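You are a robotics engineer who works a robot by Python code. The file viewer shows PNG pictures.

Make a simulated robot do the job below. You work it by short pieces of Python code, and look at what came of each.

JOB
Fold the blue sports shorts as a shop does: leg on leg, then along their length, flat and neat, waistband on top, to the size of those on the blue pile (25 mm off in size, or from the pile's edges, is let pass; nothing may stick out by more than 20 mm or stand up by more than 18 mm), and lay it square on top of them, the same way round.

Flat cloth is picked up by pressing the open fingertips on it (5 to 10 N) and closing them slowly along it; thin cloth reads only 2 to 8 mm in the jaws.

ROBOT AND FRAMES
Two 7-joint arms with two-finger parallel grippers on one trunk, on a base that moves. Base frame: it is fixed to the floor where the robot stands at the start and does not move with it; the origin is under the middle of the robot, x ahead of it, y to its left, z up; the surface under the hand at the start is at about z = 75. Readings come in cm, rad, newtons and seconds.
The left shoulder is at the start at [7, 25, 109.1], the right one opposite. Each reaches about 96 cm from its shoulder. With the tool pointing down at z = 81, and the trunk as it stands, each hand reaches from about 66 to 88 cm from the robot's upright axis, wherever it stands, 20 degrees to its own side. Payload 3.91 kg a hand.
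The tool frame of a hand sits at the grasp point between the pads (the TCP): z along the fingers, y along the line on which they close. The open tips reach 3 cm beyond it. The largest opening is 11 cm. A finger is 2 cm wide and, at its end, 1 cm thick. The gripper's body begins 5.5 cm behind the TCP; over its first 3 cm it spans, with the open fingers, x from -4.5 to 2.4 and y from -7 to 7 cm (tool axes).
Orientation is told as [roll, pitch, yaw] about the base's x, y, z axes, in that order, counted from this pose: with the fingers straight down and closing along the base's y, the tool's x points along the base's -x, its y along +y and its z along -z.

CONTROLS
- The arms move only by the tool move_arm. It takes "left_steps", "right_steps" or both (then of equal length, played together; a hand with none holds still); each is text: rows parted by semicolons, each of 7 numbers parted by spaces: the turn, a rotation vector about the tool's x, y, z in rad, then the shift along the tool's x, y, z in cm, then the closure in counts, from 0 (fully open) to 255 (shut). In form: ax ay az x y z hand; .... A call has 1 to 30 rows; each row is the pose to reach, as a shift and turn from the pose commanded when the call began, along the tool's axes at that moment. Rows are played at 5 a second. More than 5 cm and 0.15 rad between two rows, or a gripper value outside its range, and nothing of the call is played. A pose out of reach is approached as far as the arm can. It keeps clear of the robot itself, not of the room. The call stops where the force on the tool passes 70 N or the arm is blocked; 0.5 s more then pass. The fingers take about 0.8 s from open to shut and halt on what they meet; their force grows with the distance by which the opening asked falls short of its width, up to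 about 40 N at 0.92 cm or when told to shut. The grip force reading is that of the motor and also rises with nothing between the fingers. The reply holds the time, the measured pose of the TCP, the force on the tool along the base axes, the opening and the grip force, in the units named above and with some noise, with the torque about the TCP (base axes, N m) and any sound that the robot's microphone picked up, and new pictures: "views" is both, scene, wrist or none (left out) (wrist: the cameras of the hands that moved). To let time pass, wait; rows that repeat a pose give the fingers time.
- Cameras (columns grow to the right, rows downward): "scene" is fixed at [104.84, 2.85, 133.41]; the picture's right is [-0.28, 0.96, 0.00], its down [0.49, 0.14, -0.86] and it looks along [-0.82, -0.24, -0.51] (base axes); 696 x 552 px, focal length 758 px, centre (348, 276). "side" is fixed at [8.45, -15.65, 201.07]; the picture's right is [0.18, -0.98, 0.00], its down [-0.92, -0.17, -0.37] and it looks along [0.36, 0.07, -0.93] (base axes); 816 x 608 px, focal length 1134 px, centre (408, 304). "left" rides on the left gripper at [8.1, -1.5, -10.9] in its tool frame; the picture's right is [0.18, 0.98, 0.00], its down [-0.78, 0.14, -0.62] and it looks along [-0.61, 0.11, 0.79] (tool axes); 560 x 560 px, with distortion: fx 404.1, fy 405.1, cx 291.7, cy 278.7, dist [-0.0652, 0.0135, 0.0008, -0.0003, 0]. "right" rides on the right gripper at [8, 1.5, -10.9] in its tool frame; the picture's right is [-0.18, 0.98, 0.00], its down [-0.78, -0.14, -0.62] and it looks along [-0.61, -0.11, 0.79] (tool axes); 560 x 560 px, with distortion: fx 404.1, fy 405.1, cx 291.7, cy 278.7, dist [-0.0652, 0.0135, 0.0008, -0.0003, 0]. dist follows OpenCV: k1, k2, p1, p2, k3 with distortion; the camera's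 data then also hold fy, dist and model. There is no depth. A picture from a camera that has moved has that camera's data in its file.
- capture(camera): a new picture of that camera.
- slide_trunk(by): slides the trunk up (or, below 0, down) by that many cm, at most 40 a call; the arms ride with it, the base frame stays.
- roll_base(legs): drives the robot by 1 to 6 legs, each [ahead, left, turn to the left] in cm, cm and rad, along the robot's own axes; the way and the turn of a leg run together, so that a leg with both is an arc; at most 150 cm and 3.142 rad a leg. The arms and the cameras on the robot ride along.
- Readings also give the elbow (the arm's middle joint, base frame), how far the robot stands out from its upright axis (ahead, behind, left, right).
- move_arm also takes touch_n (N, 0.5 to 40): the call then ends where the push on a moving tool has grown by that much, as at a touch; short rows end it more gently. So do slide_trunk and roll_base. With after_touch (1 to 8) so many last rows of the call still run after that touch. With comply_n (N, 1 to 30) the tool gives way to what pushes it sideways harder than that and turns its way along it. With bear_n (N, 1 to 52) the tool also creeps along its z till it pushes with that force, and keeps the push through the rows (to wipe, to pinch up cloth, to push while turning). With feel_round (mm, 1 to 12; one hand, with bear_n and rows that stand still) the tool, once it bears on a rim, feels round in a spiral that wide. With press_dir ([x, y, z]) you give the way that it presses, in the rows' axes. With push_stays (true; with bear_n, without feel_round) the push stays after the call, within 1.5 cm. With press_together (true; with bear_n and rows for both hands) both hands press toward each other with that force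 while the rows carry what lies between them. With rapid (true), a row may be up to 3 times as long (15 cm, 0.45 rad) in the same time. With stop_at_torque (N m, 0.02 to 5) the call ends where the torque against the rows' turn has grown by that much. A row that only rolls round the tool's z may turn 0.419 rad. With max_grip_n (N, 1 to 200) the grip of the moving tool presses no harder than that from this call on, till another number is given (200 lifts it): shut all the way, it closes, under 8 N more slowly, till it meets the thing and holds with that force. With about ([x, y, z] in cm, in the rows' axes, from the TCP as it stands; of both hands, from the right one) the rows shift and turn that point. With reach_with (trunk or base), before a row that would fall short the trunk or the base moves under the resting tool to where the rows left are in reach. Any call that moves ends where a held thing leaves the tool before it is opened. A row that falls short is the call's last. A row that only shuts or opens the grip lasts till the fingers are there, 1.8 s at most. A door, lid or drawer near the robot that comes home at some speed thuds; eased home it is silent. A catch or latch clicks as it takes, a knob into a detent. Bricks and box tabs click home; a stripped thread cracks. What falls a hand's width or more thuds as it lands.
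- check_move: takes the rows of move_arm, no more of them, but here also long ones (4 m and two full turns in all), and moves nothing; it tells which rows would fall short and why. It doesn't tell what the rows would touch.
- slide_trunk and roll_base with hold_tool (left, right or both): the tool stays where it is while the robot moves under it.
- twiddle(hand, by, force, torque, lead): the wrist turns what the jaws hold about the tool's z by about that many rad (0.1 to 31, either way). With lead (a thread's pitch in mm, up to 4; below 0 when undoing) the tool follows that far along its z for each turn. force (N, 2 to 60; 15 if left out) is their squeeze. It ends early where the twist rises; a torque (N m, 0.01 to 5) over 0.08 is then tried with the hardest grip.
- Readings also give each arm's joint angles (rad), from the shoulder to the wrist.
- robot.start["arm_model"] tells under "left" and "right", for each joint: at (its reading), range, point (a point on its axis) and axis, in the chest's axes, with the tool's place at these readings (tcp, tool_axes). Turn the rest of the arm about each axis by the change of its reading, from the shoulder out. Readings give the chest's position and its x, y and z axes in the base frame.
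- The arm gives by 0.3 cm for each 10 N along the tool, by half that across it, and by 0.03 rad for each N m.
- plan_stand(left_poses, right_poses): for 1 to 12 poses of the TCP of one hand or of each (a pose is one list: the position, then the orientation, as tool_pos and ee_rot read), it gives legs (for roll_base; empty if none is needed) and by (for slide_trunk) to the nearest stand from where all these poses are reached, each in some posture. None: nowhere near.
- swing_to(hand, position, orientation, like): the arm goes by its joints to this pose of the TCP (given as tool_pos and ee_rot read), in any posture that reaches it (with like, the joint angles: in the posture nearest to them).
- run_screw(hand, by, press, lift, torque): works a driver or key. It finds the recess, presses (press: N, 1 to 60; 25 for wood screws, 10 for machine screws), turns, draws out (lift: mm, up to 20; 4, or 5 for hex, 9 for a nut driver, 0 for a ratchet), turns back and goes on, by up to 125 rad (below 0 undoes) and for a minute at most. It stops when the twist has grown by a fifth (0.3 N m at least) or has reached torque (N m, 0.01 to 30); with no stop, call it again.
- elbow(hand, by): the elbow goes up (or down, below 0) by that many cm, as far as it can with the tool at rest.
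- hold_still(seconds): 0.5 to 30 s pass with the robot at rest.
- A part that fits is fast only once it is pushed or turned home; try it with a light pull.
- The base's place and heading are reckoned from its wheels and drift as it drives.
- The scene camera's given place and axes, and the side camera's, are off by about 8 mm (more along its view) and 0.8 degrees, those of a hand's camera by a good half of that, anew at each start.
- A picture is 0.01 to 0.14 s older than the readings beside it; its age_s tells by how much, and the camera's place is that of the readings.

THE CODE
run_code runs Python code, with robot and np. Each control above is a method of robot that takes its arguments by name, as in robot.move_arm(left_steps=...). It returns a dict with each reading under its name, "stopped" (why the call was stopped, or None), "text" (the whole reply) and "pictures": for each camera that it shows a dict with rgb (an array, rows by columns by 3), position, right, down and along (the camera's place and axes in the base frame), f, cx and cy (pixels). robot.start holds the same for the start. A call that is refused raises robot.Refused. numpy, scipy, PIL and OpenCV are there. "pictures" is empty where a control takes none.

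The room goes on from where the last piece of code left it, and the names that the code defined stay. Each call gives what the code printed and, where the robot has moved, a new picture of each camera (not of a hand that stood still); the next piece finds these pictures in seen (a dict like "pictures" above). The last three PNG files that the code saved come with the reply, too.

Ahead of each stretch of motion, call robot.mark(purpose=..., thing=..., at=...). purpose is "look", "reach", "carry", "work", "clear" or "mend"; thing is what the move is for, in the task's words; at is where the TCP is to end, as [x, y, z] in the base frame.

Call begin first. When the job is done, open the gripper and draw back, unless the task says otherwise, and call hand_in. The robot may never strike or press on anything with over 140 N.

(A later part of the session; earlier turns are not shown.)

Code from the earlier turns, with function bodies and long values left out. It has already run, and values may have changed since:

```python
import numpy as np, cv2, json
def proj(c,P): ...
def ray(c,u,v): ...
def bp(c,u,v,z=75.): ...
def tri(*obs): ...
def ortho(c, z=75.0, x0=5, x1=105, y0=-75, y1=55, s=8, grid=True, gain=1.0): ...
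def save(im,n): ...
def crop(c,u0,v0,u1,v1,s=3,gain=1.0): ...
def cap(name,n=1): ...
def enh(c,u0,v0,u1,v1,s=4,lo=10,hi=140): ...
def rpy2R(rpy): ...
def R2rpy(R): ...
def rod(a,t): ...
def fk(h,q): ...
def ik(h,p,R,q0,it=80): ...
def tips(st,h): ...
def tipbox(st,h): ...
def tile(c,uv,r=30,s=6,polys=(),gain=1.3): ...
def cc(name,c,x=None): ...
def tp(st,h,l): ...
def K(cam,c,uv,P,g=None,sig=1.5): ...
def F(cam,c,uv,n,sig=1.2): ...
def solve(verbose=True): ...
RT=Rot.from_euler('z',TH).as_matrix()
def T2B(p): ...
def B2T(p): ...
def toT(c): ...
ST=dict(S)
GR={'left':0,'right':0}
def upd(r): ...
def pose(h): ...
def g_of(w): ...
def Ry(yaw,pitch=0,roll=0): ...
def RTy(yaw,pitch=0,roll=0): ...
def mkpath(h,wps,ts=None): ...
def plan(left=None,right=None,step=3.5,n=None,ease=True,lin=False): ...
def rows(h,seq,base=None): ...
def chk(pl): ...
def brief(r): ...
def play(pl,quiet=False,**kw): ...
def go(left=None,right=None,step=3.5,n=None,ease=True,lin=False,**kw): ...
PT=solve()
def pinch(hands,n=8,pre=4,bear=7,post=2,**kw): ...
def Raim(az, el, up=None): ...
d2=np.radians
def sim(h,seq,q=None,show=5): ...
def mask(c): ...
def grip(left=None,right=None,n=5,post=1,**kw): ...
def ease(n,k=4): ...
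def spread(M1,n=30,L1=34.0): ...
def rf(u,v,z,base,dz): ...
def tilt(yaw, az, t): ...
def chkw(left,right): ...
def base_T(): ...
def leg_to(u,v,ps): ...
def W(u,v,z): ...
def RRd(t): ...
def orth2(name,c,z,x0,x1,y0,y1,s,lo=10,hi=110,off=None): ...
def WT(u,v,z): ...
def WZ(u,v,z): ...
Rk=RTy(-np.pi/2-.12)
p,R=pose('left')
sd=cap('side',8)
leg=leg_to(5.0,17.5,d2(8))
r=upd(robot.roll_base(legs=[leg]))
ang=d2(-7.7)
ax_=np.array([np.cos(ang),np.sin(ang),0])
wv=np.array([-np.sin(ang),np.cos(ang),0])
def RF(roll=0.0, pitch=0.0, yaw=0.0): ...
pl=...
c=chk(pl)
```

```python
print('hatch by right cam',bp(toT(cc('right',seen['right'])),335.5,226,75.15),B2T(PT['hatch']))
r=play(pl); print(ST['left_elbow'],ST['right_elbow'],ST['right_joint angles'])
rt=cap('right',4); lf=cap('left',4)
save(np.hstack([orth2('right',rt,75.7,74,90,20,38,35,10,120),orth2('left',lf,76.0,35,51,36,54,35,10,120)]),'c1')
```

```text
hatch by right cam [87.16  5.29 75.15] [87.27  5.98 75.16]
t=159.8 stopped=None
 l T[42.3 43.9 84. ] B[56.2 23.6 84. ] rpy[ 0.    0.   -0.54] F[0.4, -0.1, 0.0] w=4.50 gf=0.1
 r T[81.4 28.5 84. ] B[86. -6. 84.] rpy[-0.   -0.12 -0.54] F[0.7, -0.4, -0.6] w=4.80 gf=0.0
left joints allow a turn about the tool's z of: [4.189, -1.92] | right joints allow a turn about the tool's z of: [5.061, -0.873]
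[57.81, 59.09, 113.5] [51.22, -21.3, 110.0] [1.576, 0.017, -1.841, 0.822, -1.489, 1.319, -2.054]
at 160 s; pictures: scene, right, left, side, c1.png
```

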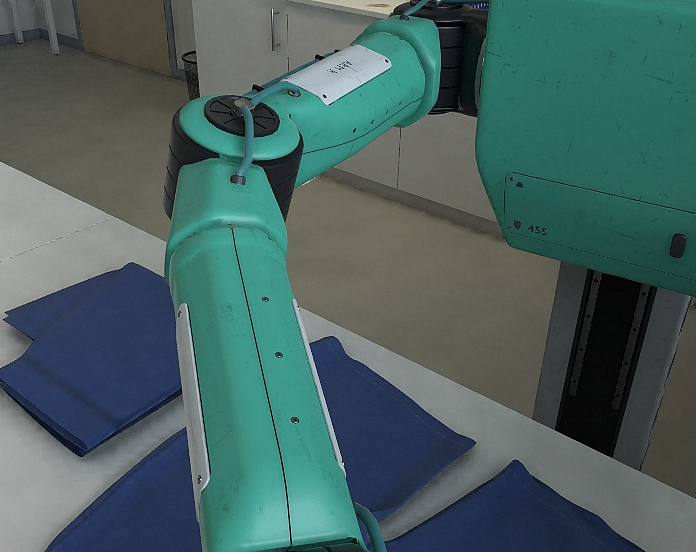

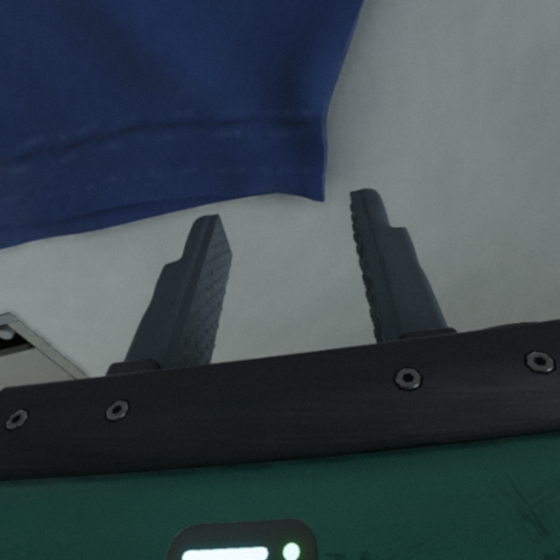

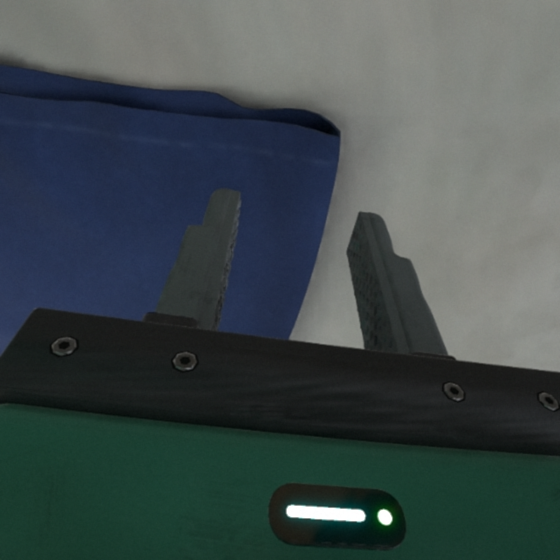

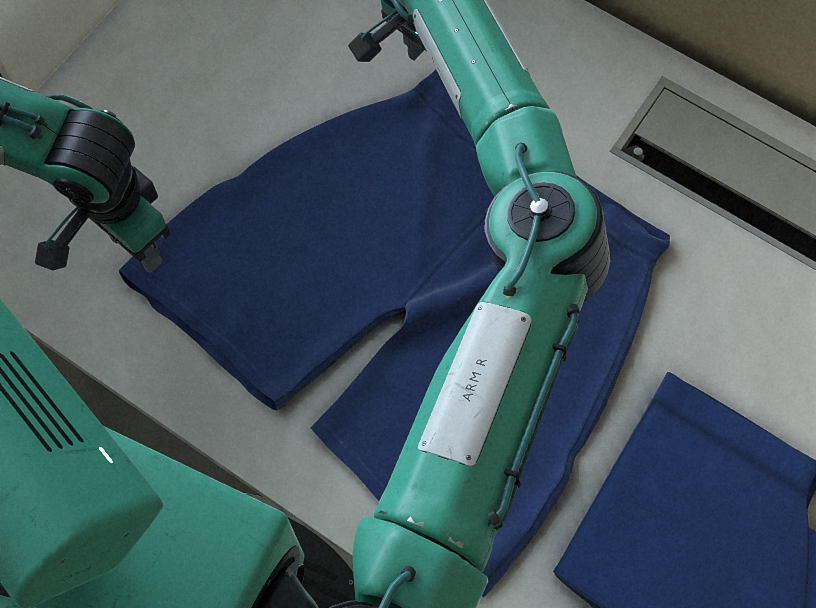

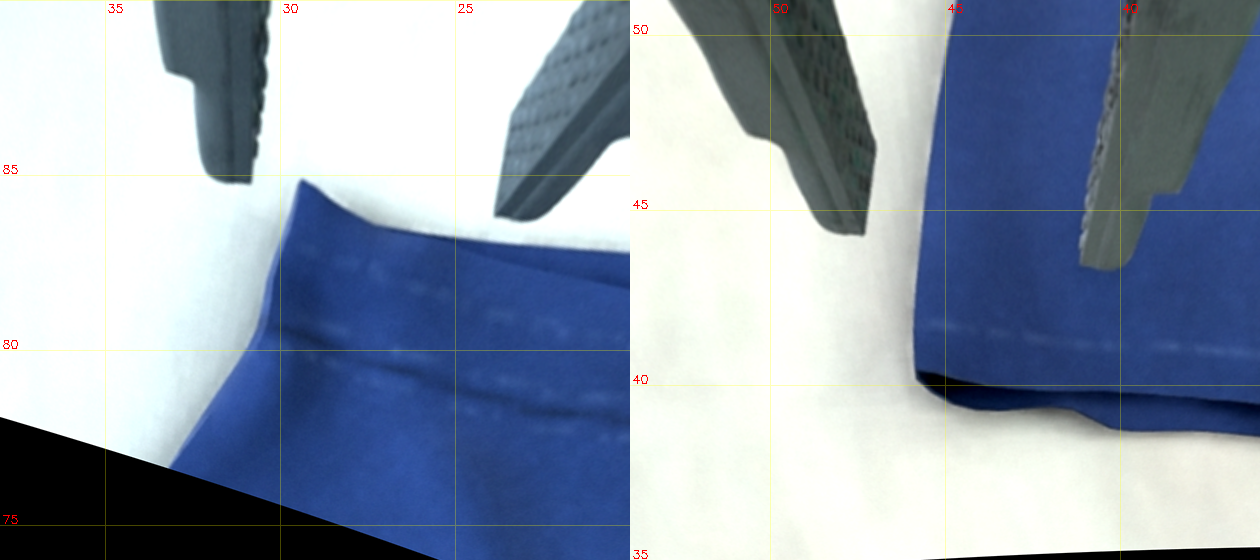

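```python
RLg=RF(-.04); RRg=RF(-.04,.12)
GL=np.array([42.2,44.55,0]); GRr=np.array([81.25,28.7,0]); g=g_of(4.6)
def Wz(q,z): return T2B([q[0],q[1],z])
r=go(left=[(Wz(GL,81),RLg,g),(Wz(GL,79.1),RLg,g)],right=[(Wz(GRr,80.7),RRg,g),(Wz(GRr,78.6),RRg,g)],step=1.3,quiet=True)
hold=lambda h,n:'; '.join(['0 0 0 0 0 0 %d'%GR[h]]*n)
r=upd(robot.move_arm(left_steps=hold('left',4),right_steps=hold('right',4),bear_n=6,views='wrist')); brief(r)
save(np.hstack([r['pictures']['right']['rgb'],r['pictures']['left']['rgb']]),'c1')
```

```text
t=162.5 stopped=None
 l T[42.2 44.6 78.4] B[56.4 24.3 78.4] rpy[-0.04 -0.01 -0.54] F[0.5, -0.1, 2.0] w=4.50 gf=0.1
 r T[81.3 28.7 78. ] B[86.  -5.8 78. ] rpy[-0.04 -0.12 -0.54] F[-0.1, -0.2, 5.4] w=4.80 gf=0.3
left joints allow a turn about the tool's z of: [4.189, -1.92] | right joints allow a turn about the tool's z of: [5.061, -0.873]
at 163 s; pictures: scene, right, left, side, c1.png
```

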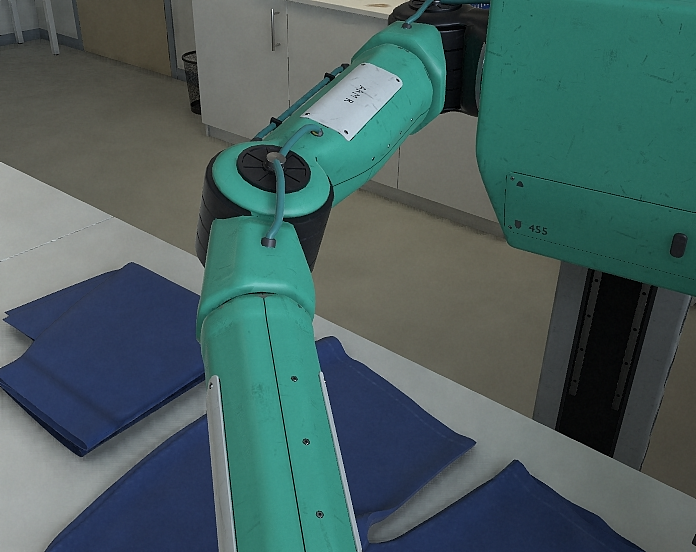

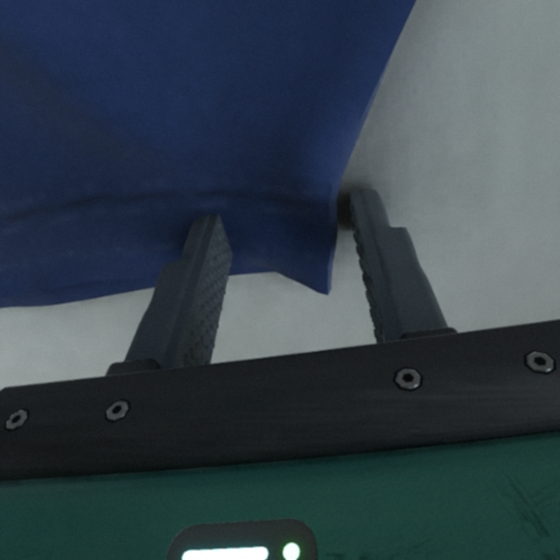

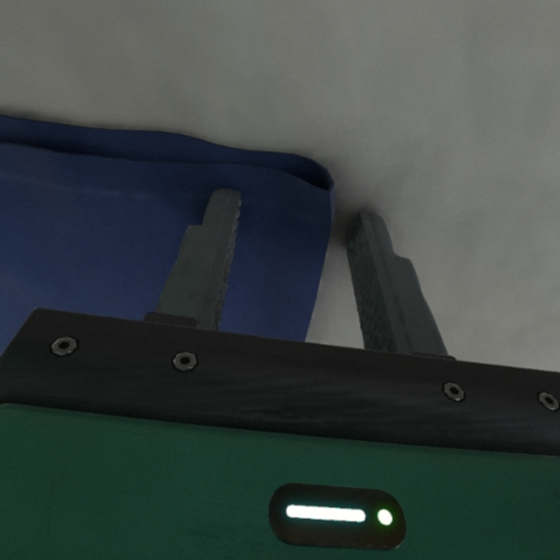

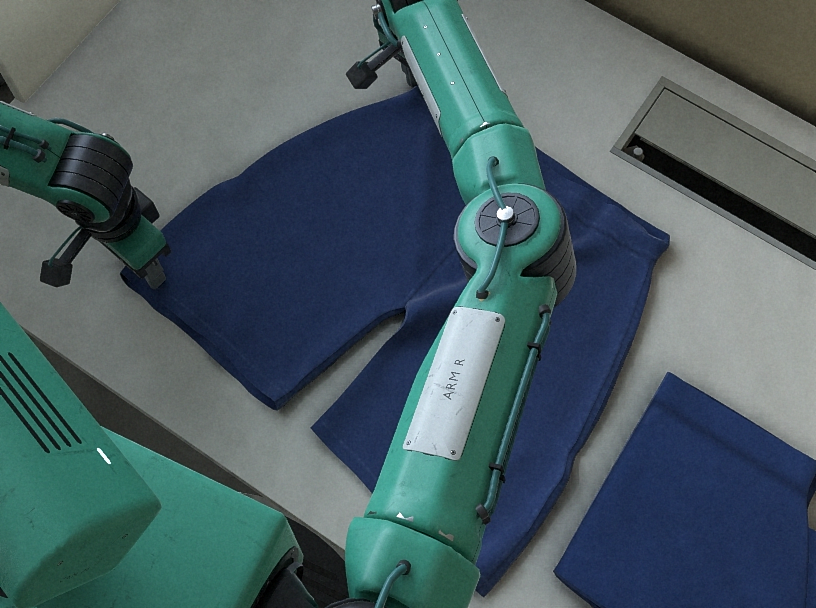

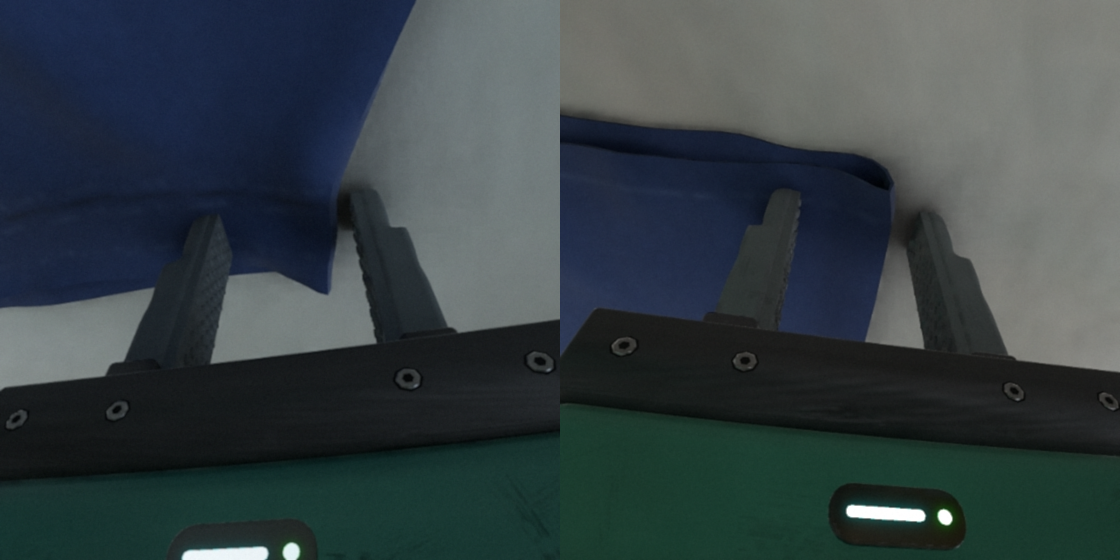

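```python
def pinch_pin(sgn,wend=.7,n=8,bear=6,pre=2,frac=1.0):
    # sgn: tool-y side of the finger that is to stay in place
    k={}
    for h,s in sgn.items():
        w0=ST[h+'_grip_width']; R=pose(h)[1]
        yh=R[:,1].copy(); yh[2]=0; yh/=np.linalg.norm(yh); d=R.T@yh
        L=['0 0 0 0 0 0 %d'%GR[h]]*pre
        ws=list(np.linspace(w0,0,n+1)[1:])+[0]
        for w in ws:
            sh=frac*s*(w0-max(w,wend))/2*d
            L.append('0 0 0 %.3f %.3f %.3f %d'%(*sh,g_of(w)))
        k[h+'_steps']='; '.join(L); GR[h]=255
    r=upd(robot.move_arm(bear_n=bear,**k)); brief(r); return r
r=pinch_pin({'left':-1,'right':-1})
```

```text
t=166.7 stopped=None
 l T[42.  42.6 78.5] B[55.4 22.6 78.5] rpy[-0.04 -0.01 -0.54] F[1.7, 0.3, 6.4] w=0.26 gf=39.6
 r T[81.1 26.7 78.1] B[85.  -7.6 78.1] rpy[-0.04 -0.12 -0.54] F[1.3, 0.8, 6.4] w=0.47 gf=25.9
left joints allow a turn about the tool's z of: [4.189, -1.92] | right joints allow a turn about the tool's z of: [5.061, -0.873]
at 167 s; pictures: scene, right, left, side
```

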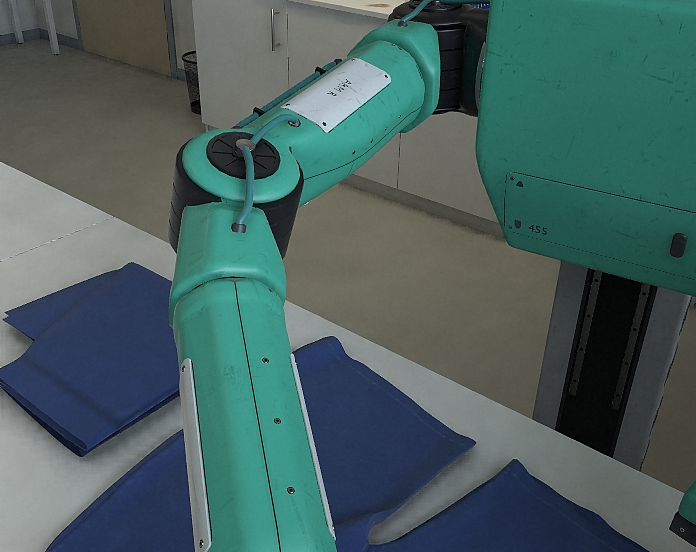

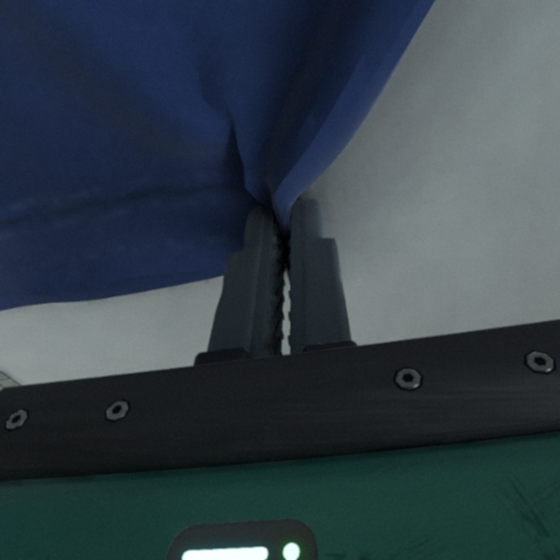

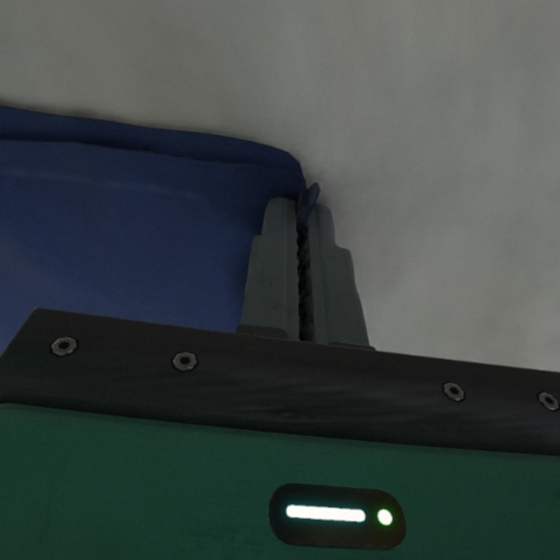

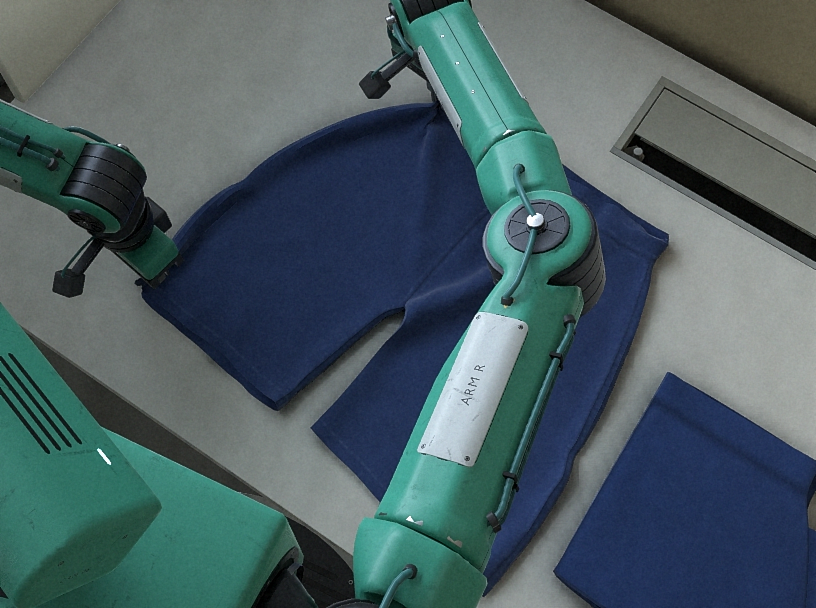

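```python
O=np.array([55.0,14.95,0])
def SP(a,w,z): return T2B(O+a*ax_+w*wv+[0,0,z])
def tipw(a,w,z,R,g=255): return (SP(a,w,z)-3*R[:,2],R,g)
ZL,ZR=75.3,74.9
for h in ('left','right'):
    p,R=pose(h); d=B2T(p+3*R[:,2])-O; print(h,d@ax_,d@wv,d[2])
pl=plan(left=[tipw(-16.5,24,ZL+6,RF(.03)),tipw(-16.2,18.5,ZL+15,RF(.14)),tipw(-15.9,10,ZL+21,RF(.26))],
        right=[tipw(24.6,14.4,ZR+3,RF(.03,.12)),tipw(24.6,12.6,ZR+6.5,RF(.14,.12)),tipw(24.6,10,ZR+9.5,RF(.26,.1))],step=2.0)
c=chk(pl)
if 'every row' in c['text']:
    robot.mark(purpose='work',thing='blue sports shorts: fold leg on leg',at=list(np.round(SP(24.9,-14.7,79.5),1)))
    r=play(pl); print(B2T(ST['left_elbow']),B2T(ST['right_elbow']))
```

```text
left -16.598063927958453 25.55092248819392 75.4628944595474
right 24.627381290783596 14.98945997723076 75.11492426888483
every row is in reach
t=171.1 stopped=None
 l T[40.4 26.2 98.9] B[47.5  8.1 98.9] rpy[ 0.26  0.   -0.54] F[0.4, 0.1, -0.2] w=0.26 gf=39.6
 r T[80.3 20.8 86.9] B[ 81.9 -12.6  86.9] rpy[ 0.26 -0.09 -0.57] F[0.4, -0.3, -1.4] w=0.47 gf=26.3
left joints allow a turn about the tool's z of: [4.538, -2.269] | right joints allow a turn about the tool's z of: [5.061, -0.873]
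[ 43.1   57.43 125.09] [ 55.45 -13.25 110.81]
at 171 s; pictures: scene, right, left, side
```

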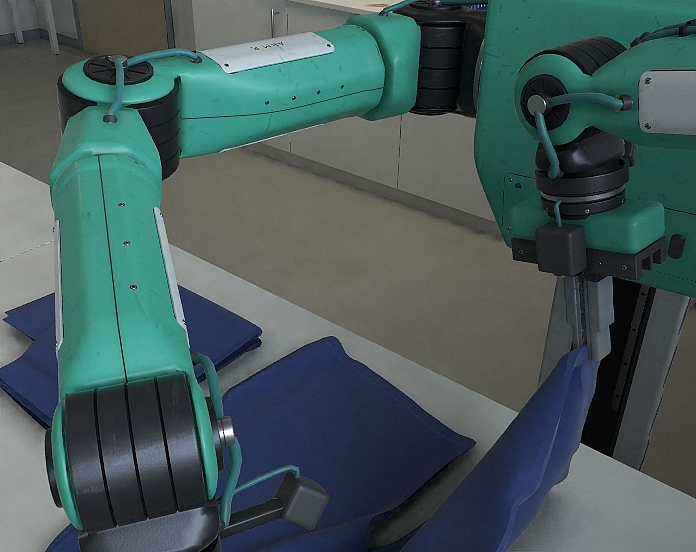

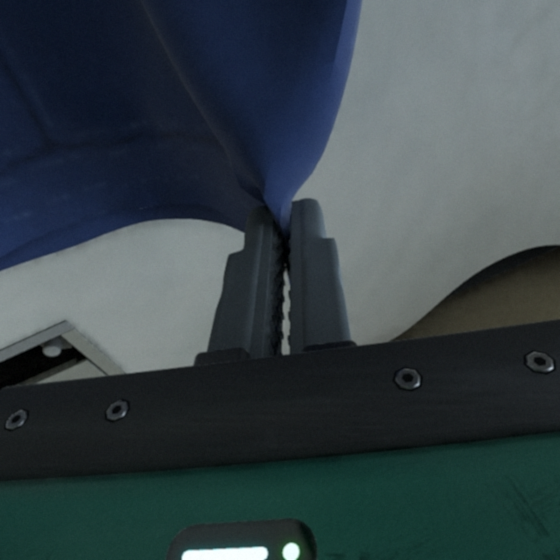

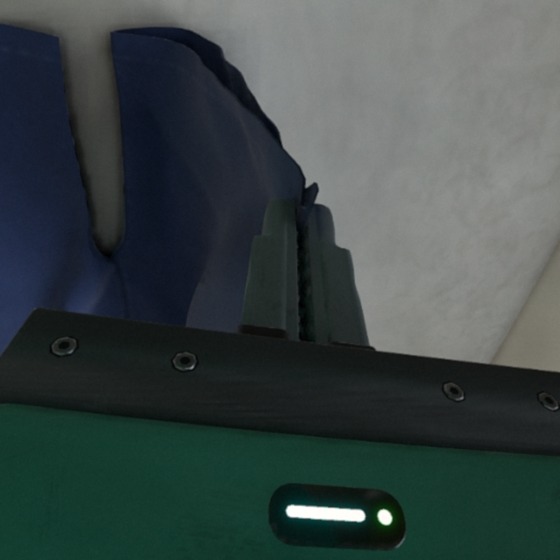

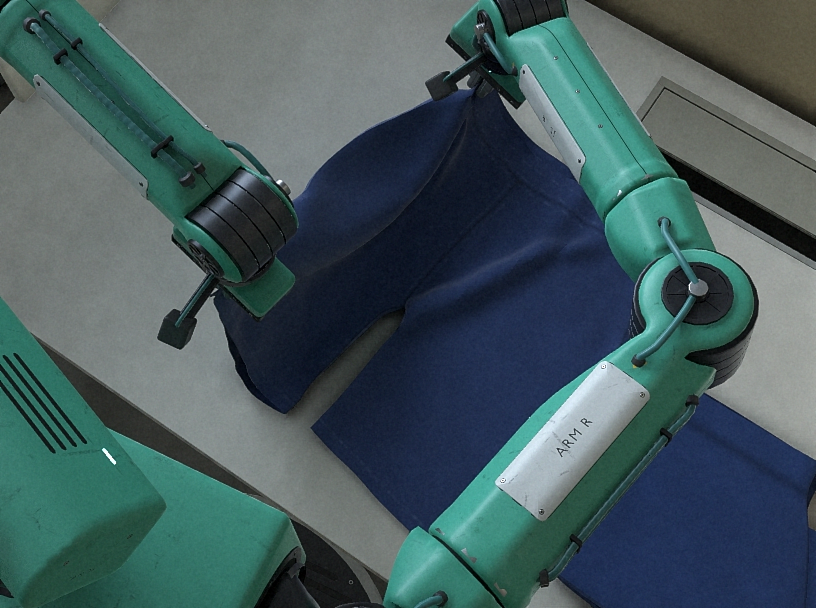

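```python
b=base_T(); t=b[:2]-19.5*wv[:2]; leg=leg_to(t[0],t[1],b[2]); print(leg)
r=upd(robot.roll_base(legs=[leg],touch_n=15)); brief(r); print(base_T())
for h in ('left','right'):
    p,R=pose(h); d=B2T(p+3*R[:,2])-O; print(h,d@ax_,d@wv,d[2])
```

```text
[-5.39, -18.74, 0.0]
t=175.6 stopped=None
 l T[37.7  6.7 98.9] B[37.3 -8.7 98.9] rpy[ 0.26  0.   -0.54] F[0.6, -0.1, -0.7] w=0.26 gf=40.0
 r T[77.6  1.3 86.9] B[ 71.8 -29.4  86.9] rpy[ 0.26 -0.09 -0.57] F[0.3, -0.3, -0.8] w=0.47 gf=26.4
[ 2.65 -1.73  0.15]
left -16.015342808367425 -9.685007037897435 95.98086630514514
right 24.51434712859062 -9.68714774974006 84.02517061514688
at 176 s; pictures: scene, right, left, side
```

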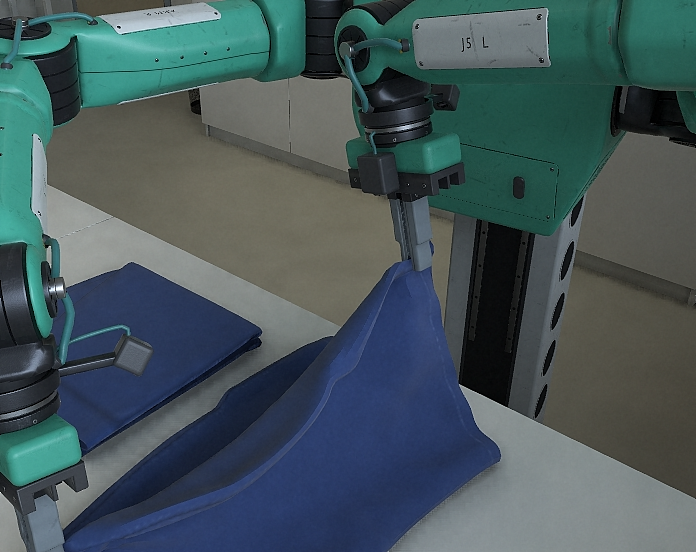

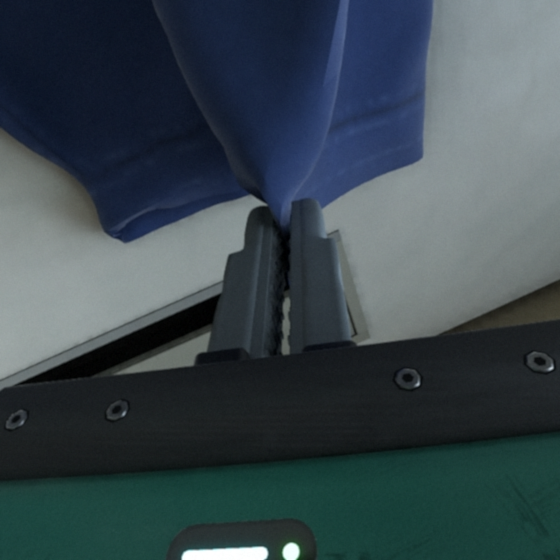

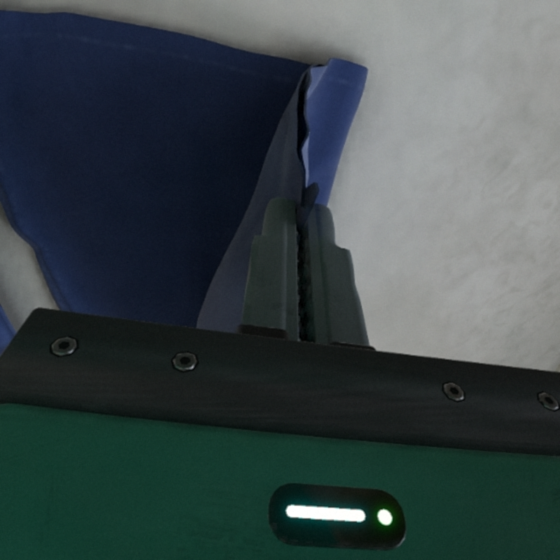

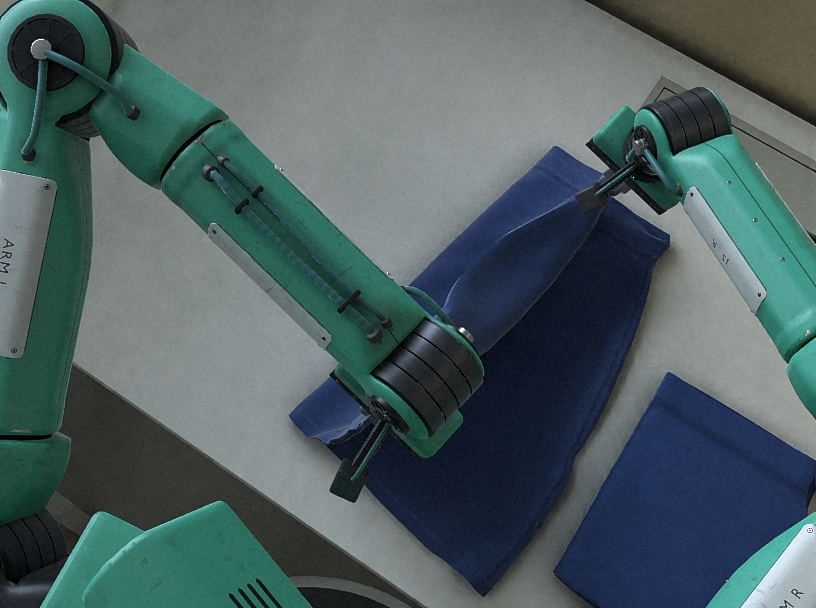

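```python
print('hatch by right cam',bp(toT(cc('right',seen['right'])),339,230,75.15),B2T(PT['hatch']))
pl=plan(left=[tipw(-16.3,-17.5,ZL+14.5,RF(.38)),tipw(-16.8,-22.3,ZL+7.5,RF(.5)),tipw(-17,-23.8,ZL+4,RF(.55))],
        right=[tipw(24.7,-12,ZR+7,RF(.38,.06)),tipw(24.9,-13.3,ZR+4.8,RF(.5,.02)),tipw(25,-13.8,ZR+3.6,RF(.55,0))],step=1.9)
c=chk(pl)
if 'every row' in c['text']: r=play(pl)
sd=cap('side',6); save(orth2('side',sd,76,25,90,-20,30,15,10,100),'c1')
```

```text
hatch by right cam [86.92  5.52 75.15] [87.27  5.98 75.16]
every row is in reach
t=179.7 stopped=None
 l T[34.8 -7.9 81.9] B[ 28.8 -21.   81.9] rpy[ 0.55 -0.   -0.54] F[0.7, 0.3, -0.2] w=0.26 gf=39.8
 r T[77.7 -3.6 81. ] B[ 69.9 -34.1  81. ] rpy[ 0.55 -0.   -0.54] F[0.0, 0.0, -0.3] w=0.47 gf=26.2
left joints allow a turn about the tool's z of: [4.712, -1.222] | right joints allow a turn about the tool's z of: [5.76, -0.698]
at 180 s; pictures: scene, right, left, side, c1.png
```

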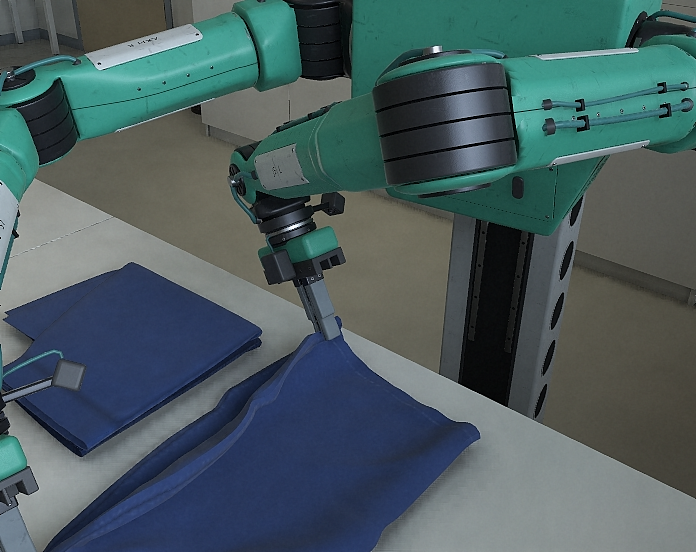

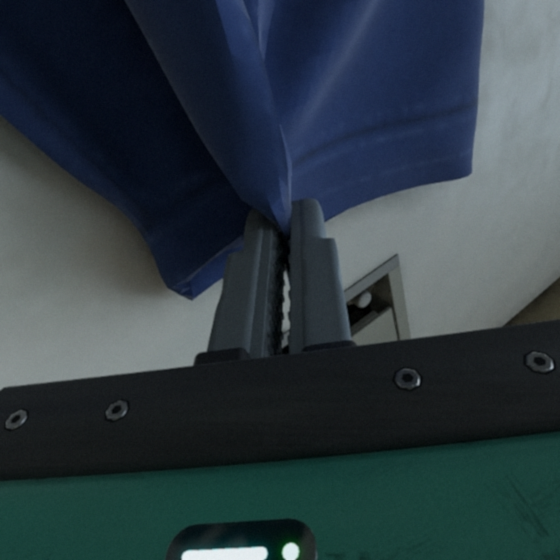

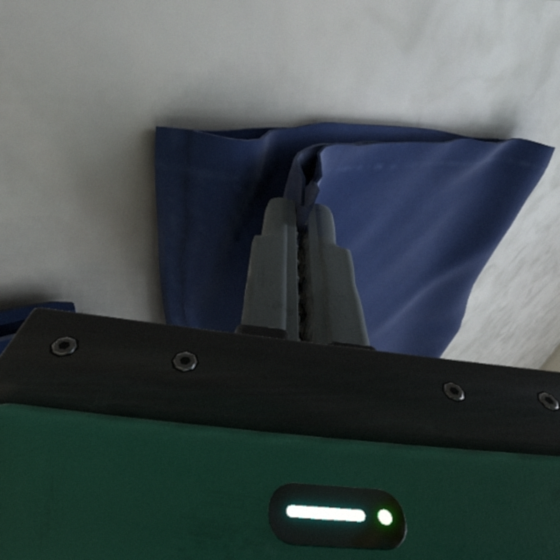

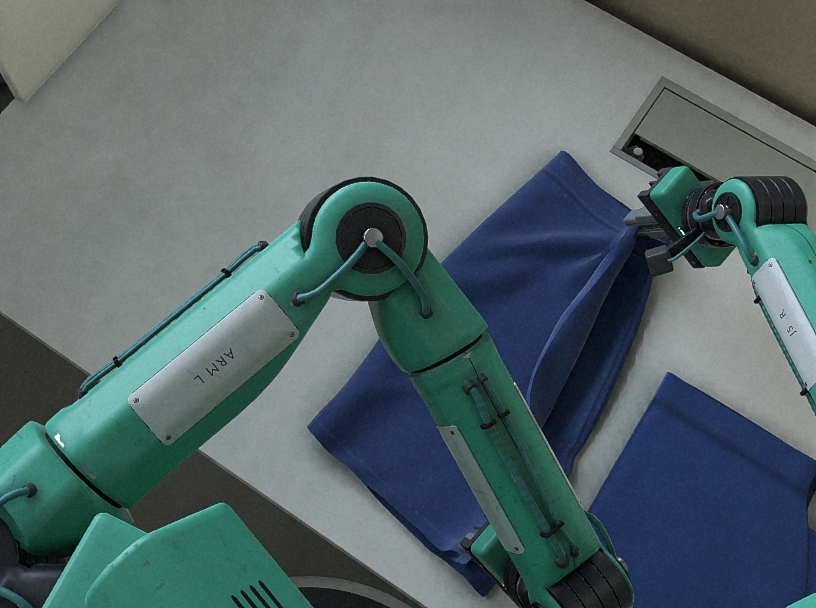

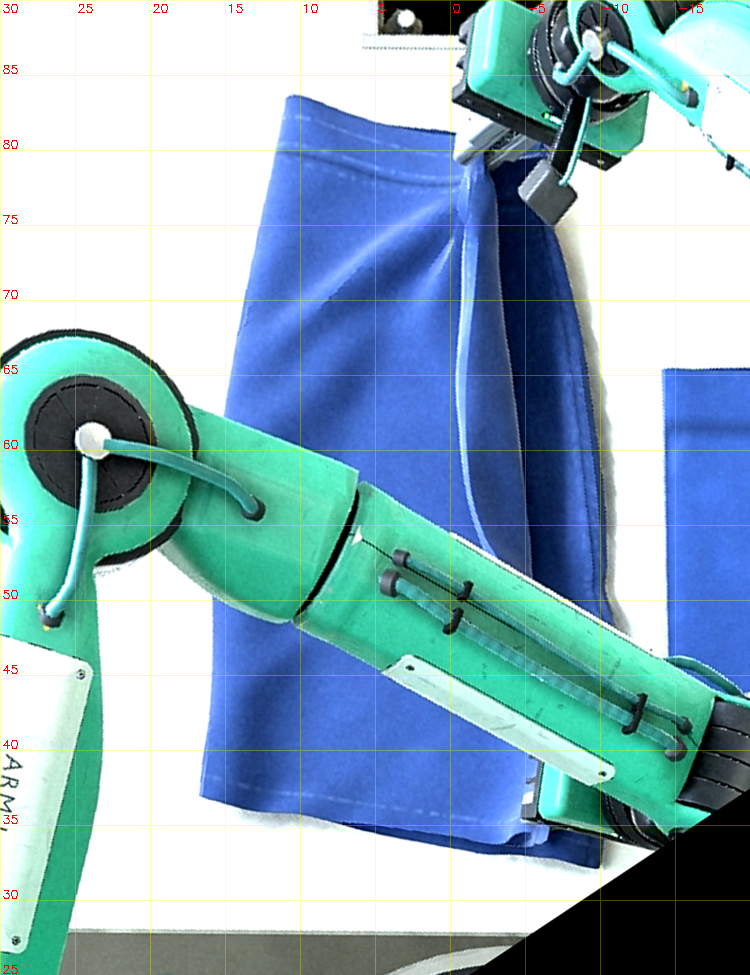

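```python
def aw(P): d=np.asarray(P)-O; return np.round([d@ax_,d@wv,d[2]],2)
lf=cap('left',3); rt=cap('right',3)
cl=toT(cc('left',lf)); cr=toT(cc('right',rt))
print('lower hem corner',[aw(bp(cl,156,127,z)) for z in (75.6,76.3)])
print('lower waist corner',[aw(bp(cr,192,298,z)) for z in (75.2,76)],[aw(bp(cr,168,286,z)) for z in (75.5,76.3)])
print('fold at waist',tri((cr,471,174),(toT(cc('side',sd)),563,151)))
for h in ('left','right'):
    p,R=pose(h); print(h,aw(B2T(p+3*R[:,2])))
save(np.hstack([enh(rt,60,60,520,400,2,10,130),enh(lf,100,60,560,400,2,10,130)]),'c1')
```

```text
lower hem corner [array([-19.48, -28.19,  75.6 ]), array([-19.74, -28.39,  76.3 ])]
lower waist corner [array([ 28.58, -17.83,  75.2 ]), array([ 28. , -17.9,  76. ])] [array([ 27.21, -18.58,  75.5 ]), array([ 26.68, -18.62,  76.3 ])]
fold at waist (array([83.43, 10.58, 76.33]), [np.float64(0.06), np.float64(0.06)])
left [-16.98 -23.83  79.3 ]
right [ 24.96 -13.83  78.45]
at 180 s; pictures: c1.png
```

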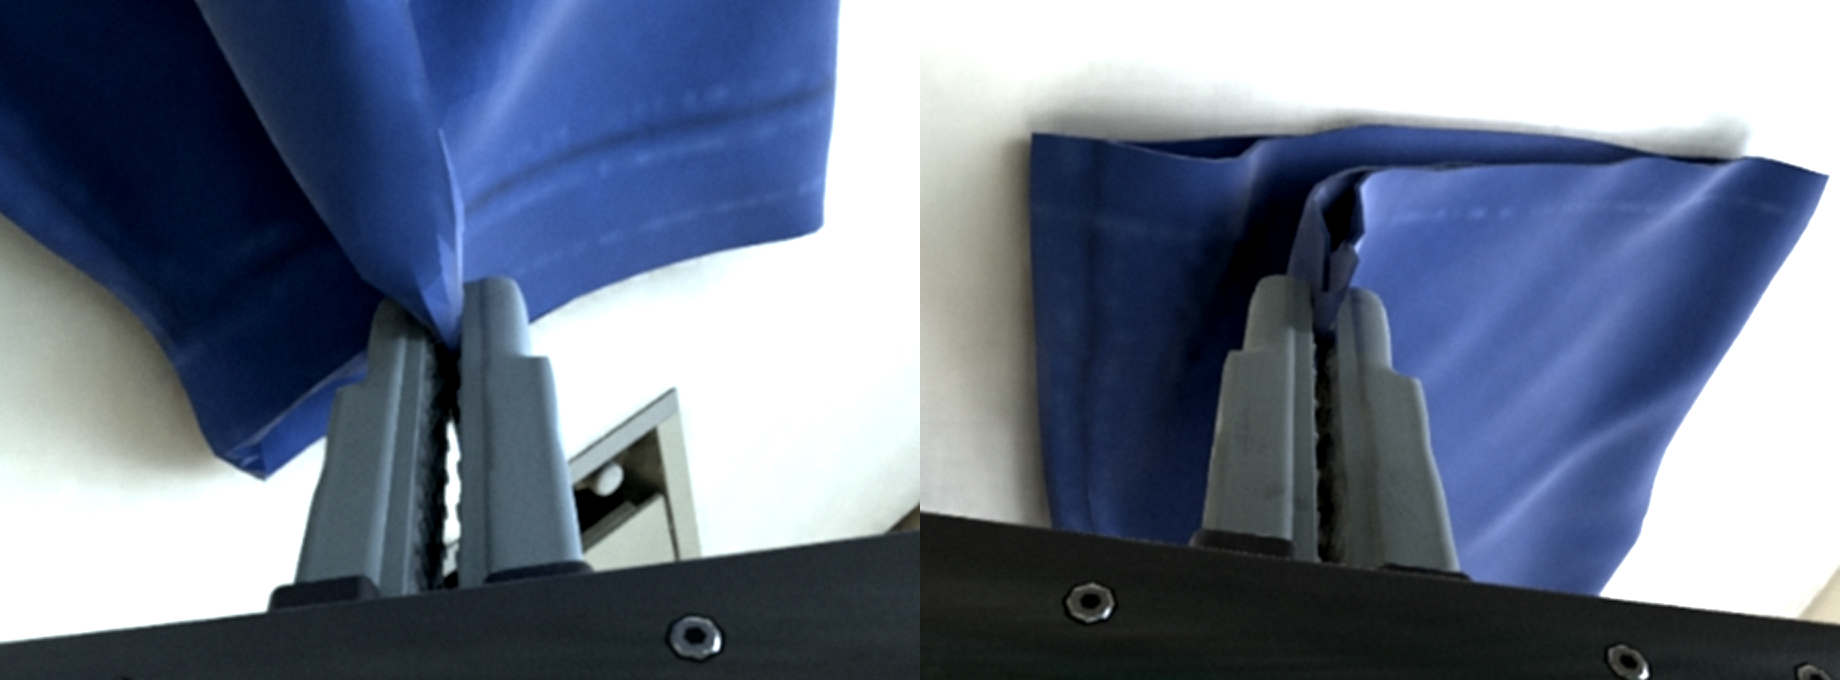

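```python
Rf=RF(.6)
r=go(left=[tipw(-17.2,-24.9,ZL+2.0,Rf)],right=[tipw(25.1,-14.7,ZR+2.1,Rf)],n=4,quiet=True)
robot.mark(purpose='clear',thing='corners of the blue sports shorts',at=list(np.round(SP(25,-22,86),1)))
pl=plan(left=[tipw(-17.2,-25.5,ZL+2.4,Rf,g_of(1.6)),tipw(-17.2,-27.5,ZL+2.9,Rf,g_of(2.6)),tipw(-17.2,-30.5,ZL+3.9,Rf,g_of(2.6)),tipw(-16.5,-31.5,ZL+9,RF(.4),g_of(3))],
        right=[tipw(25.1,-15.3,ZR+2.5,Rf,g_of(1.8)),tipw(25.1,-17.3,ZR+3.0,Rf,g_of(2.8)),tipw(25.1,-20.5,ZR+3.9,Rf,g_of(2.8)),tipw(24.5,-22,ZR+9,RF(.4),g_of(3))],n=13,ease=False)
c=chk(pl)
if 'every row' in c['text']: r=play(pl)
sd=cap('side',6); save(orth2('side',sd,76,25,90,-20,30,15,10,100),'c1')
```

```text
left hand would fall short: row 5, 6, 7, 8, 9 (row 5: joint 2, 6 at its end (1 is at the shoulder); short by 0.6 cm and 0.0 rad; another posture of the arm reaches the last pose; with reach_with the robot looks for a place from which the rows are in reach)
at 182 s; pictures: scene, right, left, side, c1.png
```

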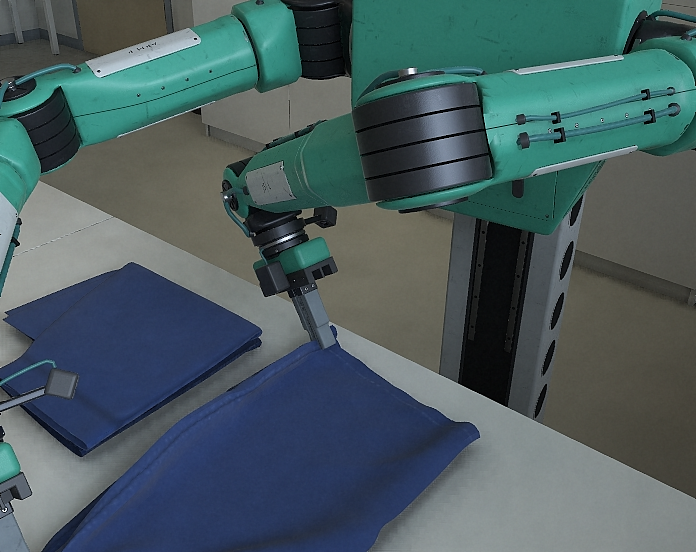

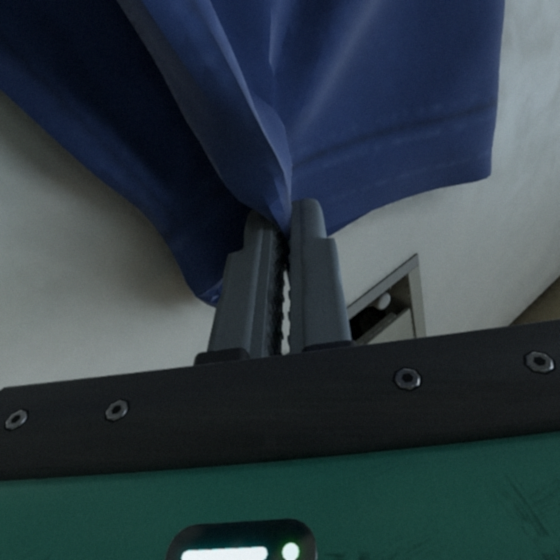

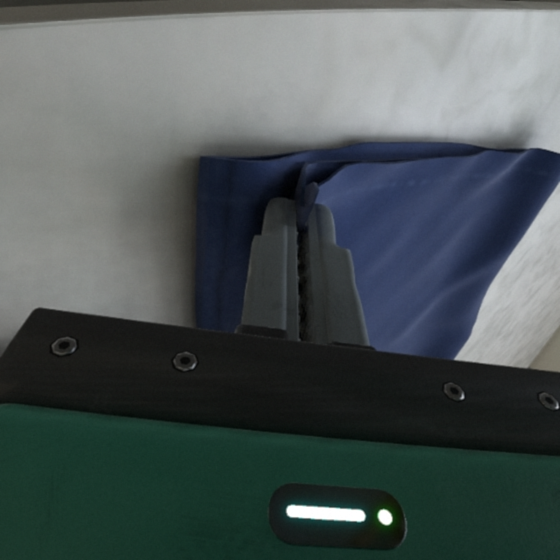

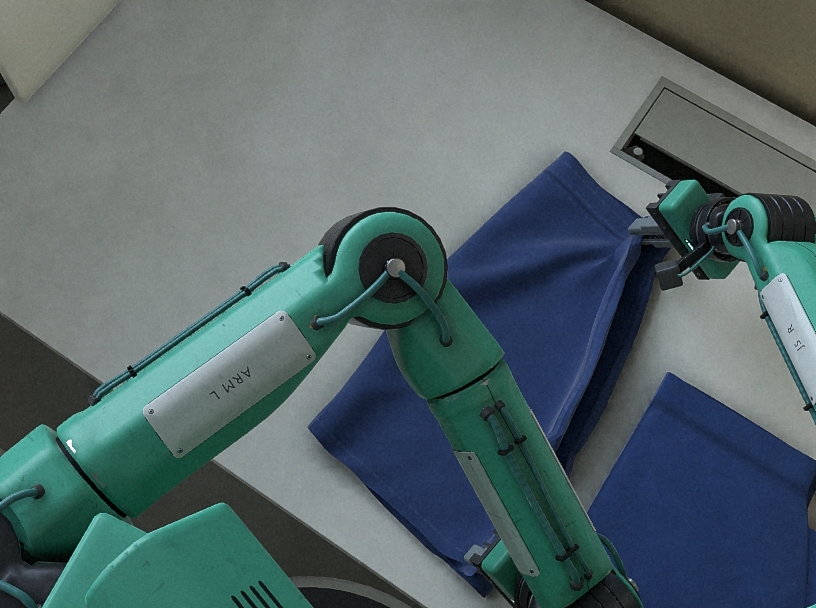

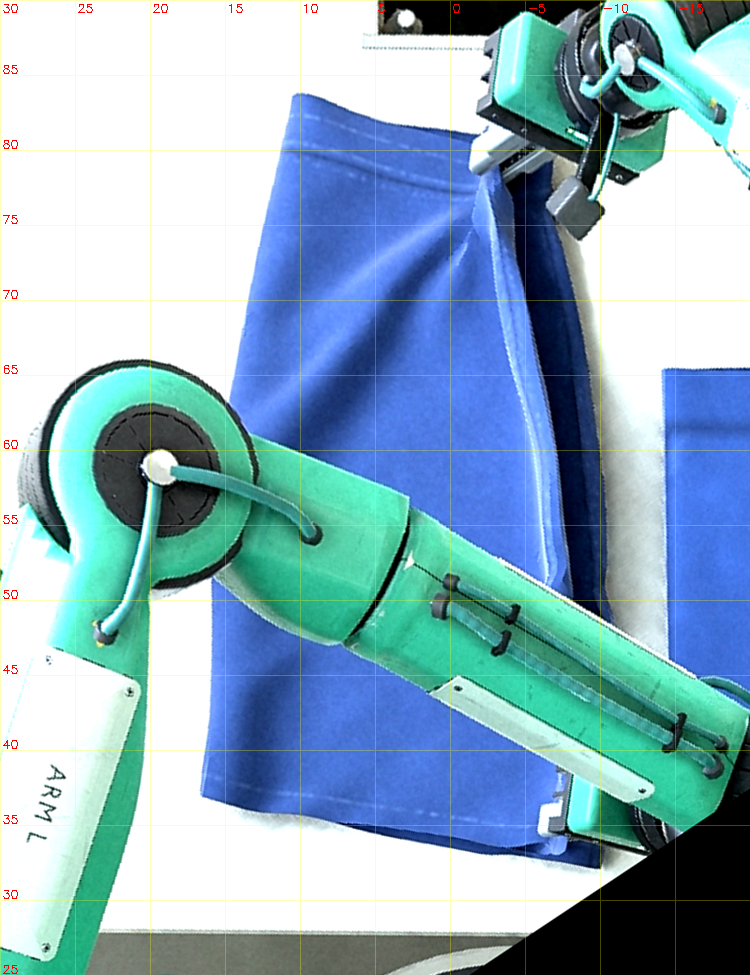

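```python
pl=plan(left=[tipw(-17.2,-25.5,ZL+2.3,RF(.55),g_of(1.6)),tipw(-17.2,-27.5,ZL+2.7,RF(.42),g_of(2.6)),tipw(-17.2,-30.3,ZL+3.7,RF(.25),g_of(2.6)),tipw(-15,-29.5,ZL+10,RF(.05),g_of(3))],
        right=[tipw(25.1,-15.3,ZR+2.5,Rf,g_of(1.8)),tipw(25.1,-17.3,ZR+2.9,RF(.5),g_of(2.8)),tipw(25.1,-20.5,ZR+3.8,RF(.35),g_of(2.8)),tipw(23,-23,ZR+10,RF(.1),g_of(3))],n=15,ease=False)
c=chk(pl)
if 'every row' in c['text']: r=play(pl)
```

```text
every row is in reach
t=185.3 stopped=None
 l T[ 36.2 -12.5  88.3] B[ 28.3 -25.8  88.3] rpy[ 0.06 -0.   -0.54] F[0.3, 0.3, -0.1] w=3.06 gf=0.2
 r T[ 74.6 -11.2  87.8] B[ 64.1 -39.8  87.8] rpy[ 0.11 -0.   -0.54] F[0.5, -0.4, -0.2] w=2.96 gf=0.1
left joints allow a turn about the tool's z of: [4.712, -1.222] | right joints allow a turn about the tool's z of: [5.236, -0.873]
at 185 s; pictures: scene, right, left, side
```

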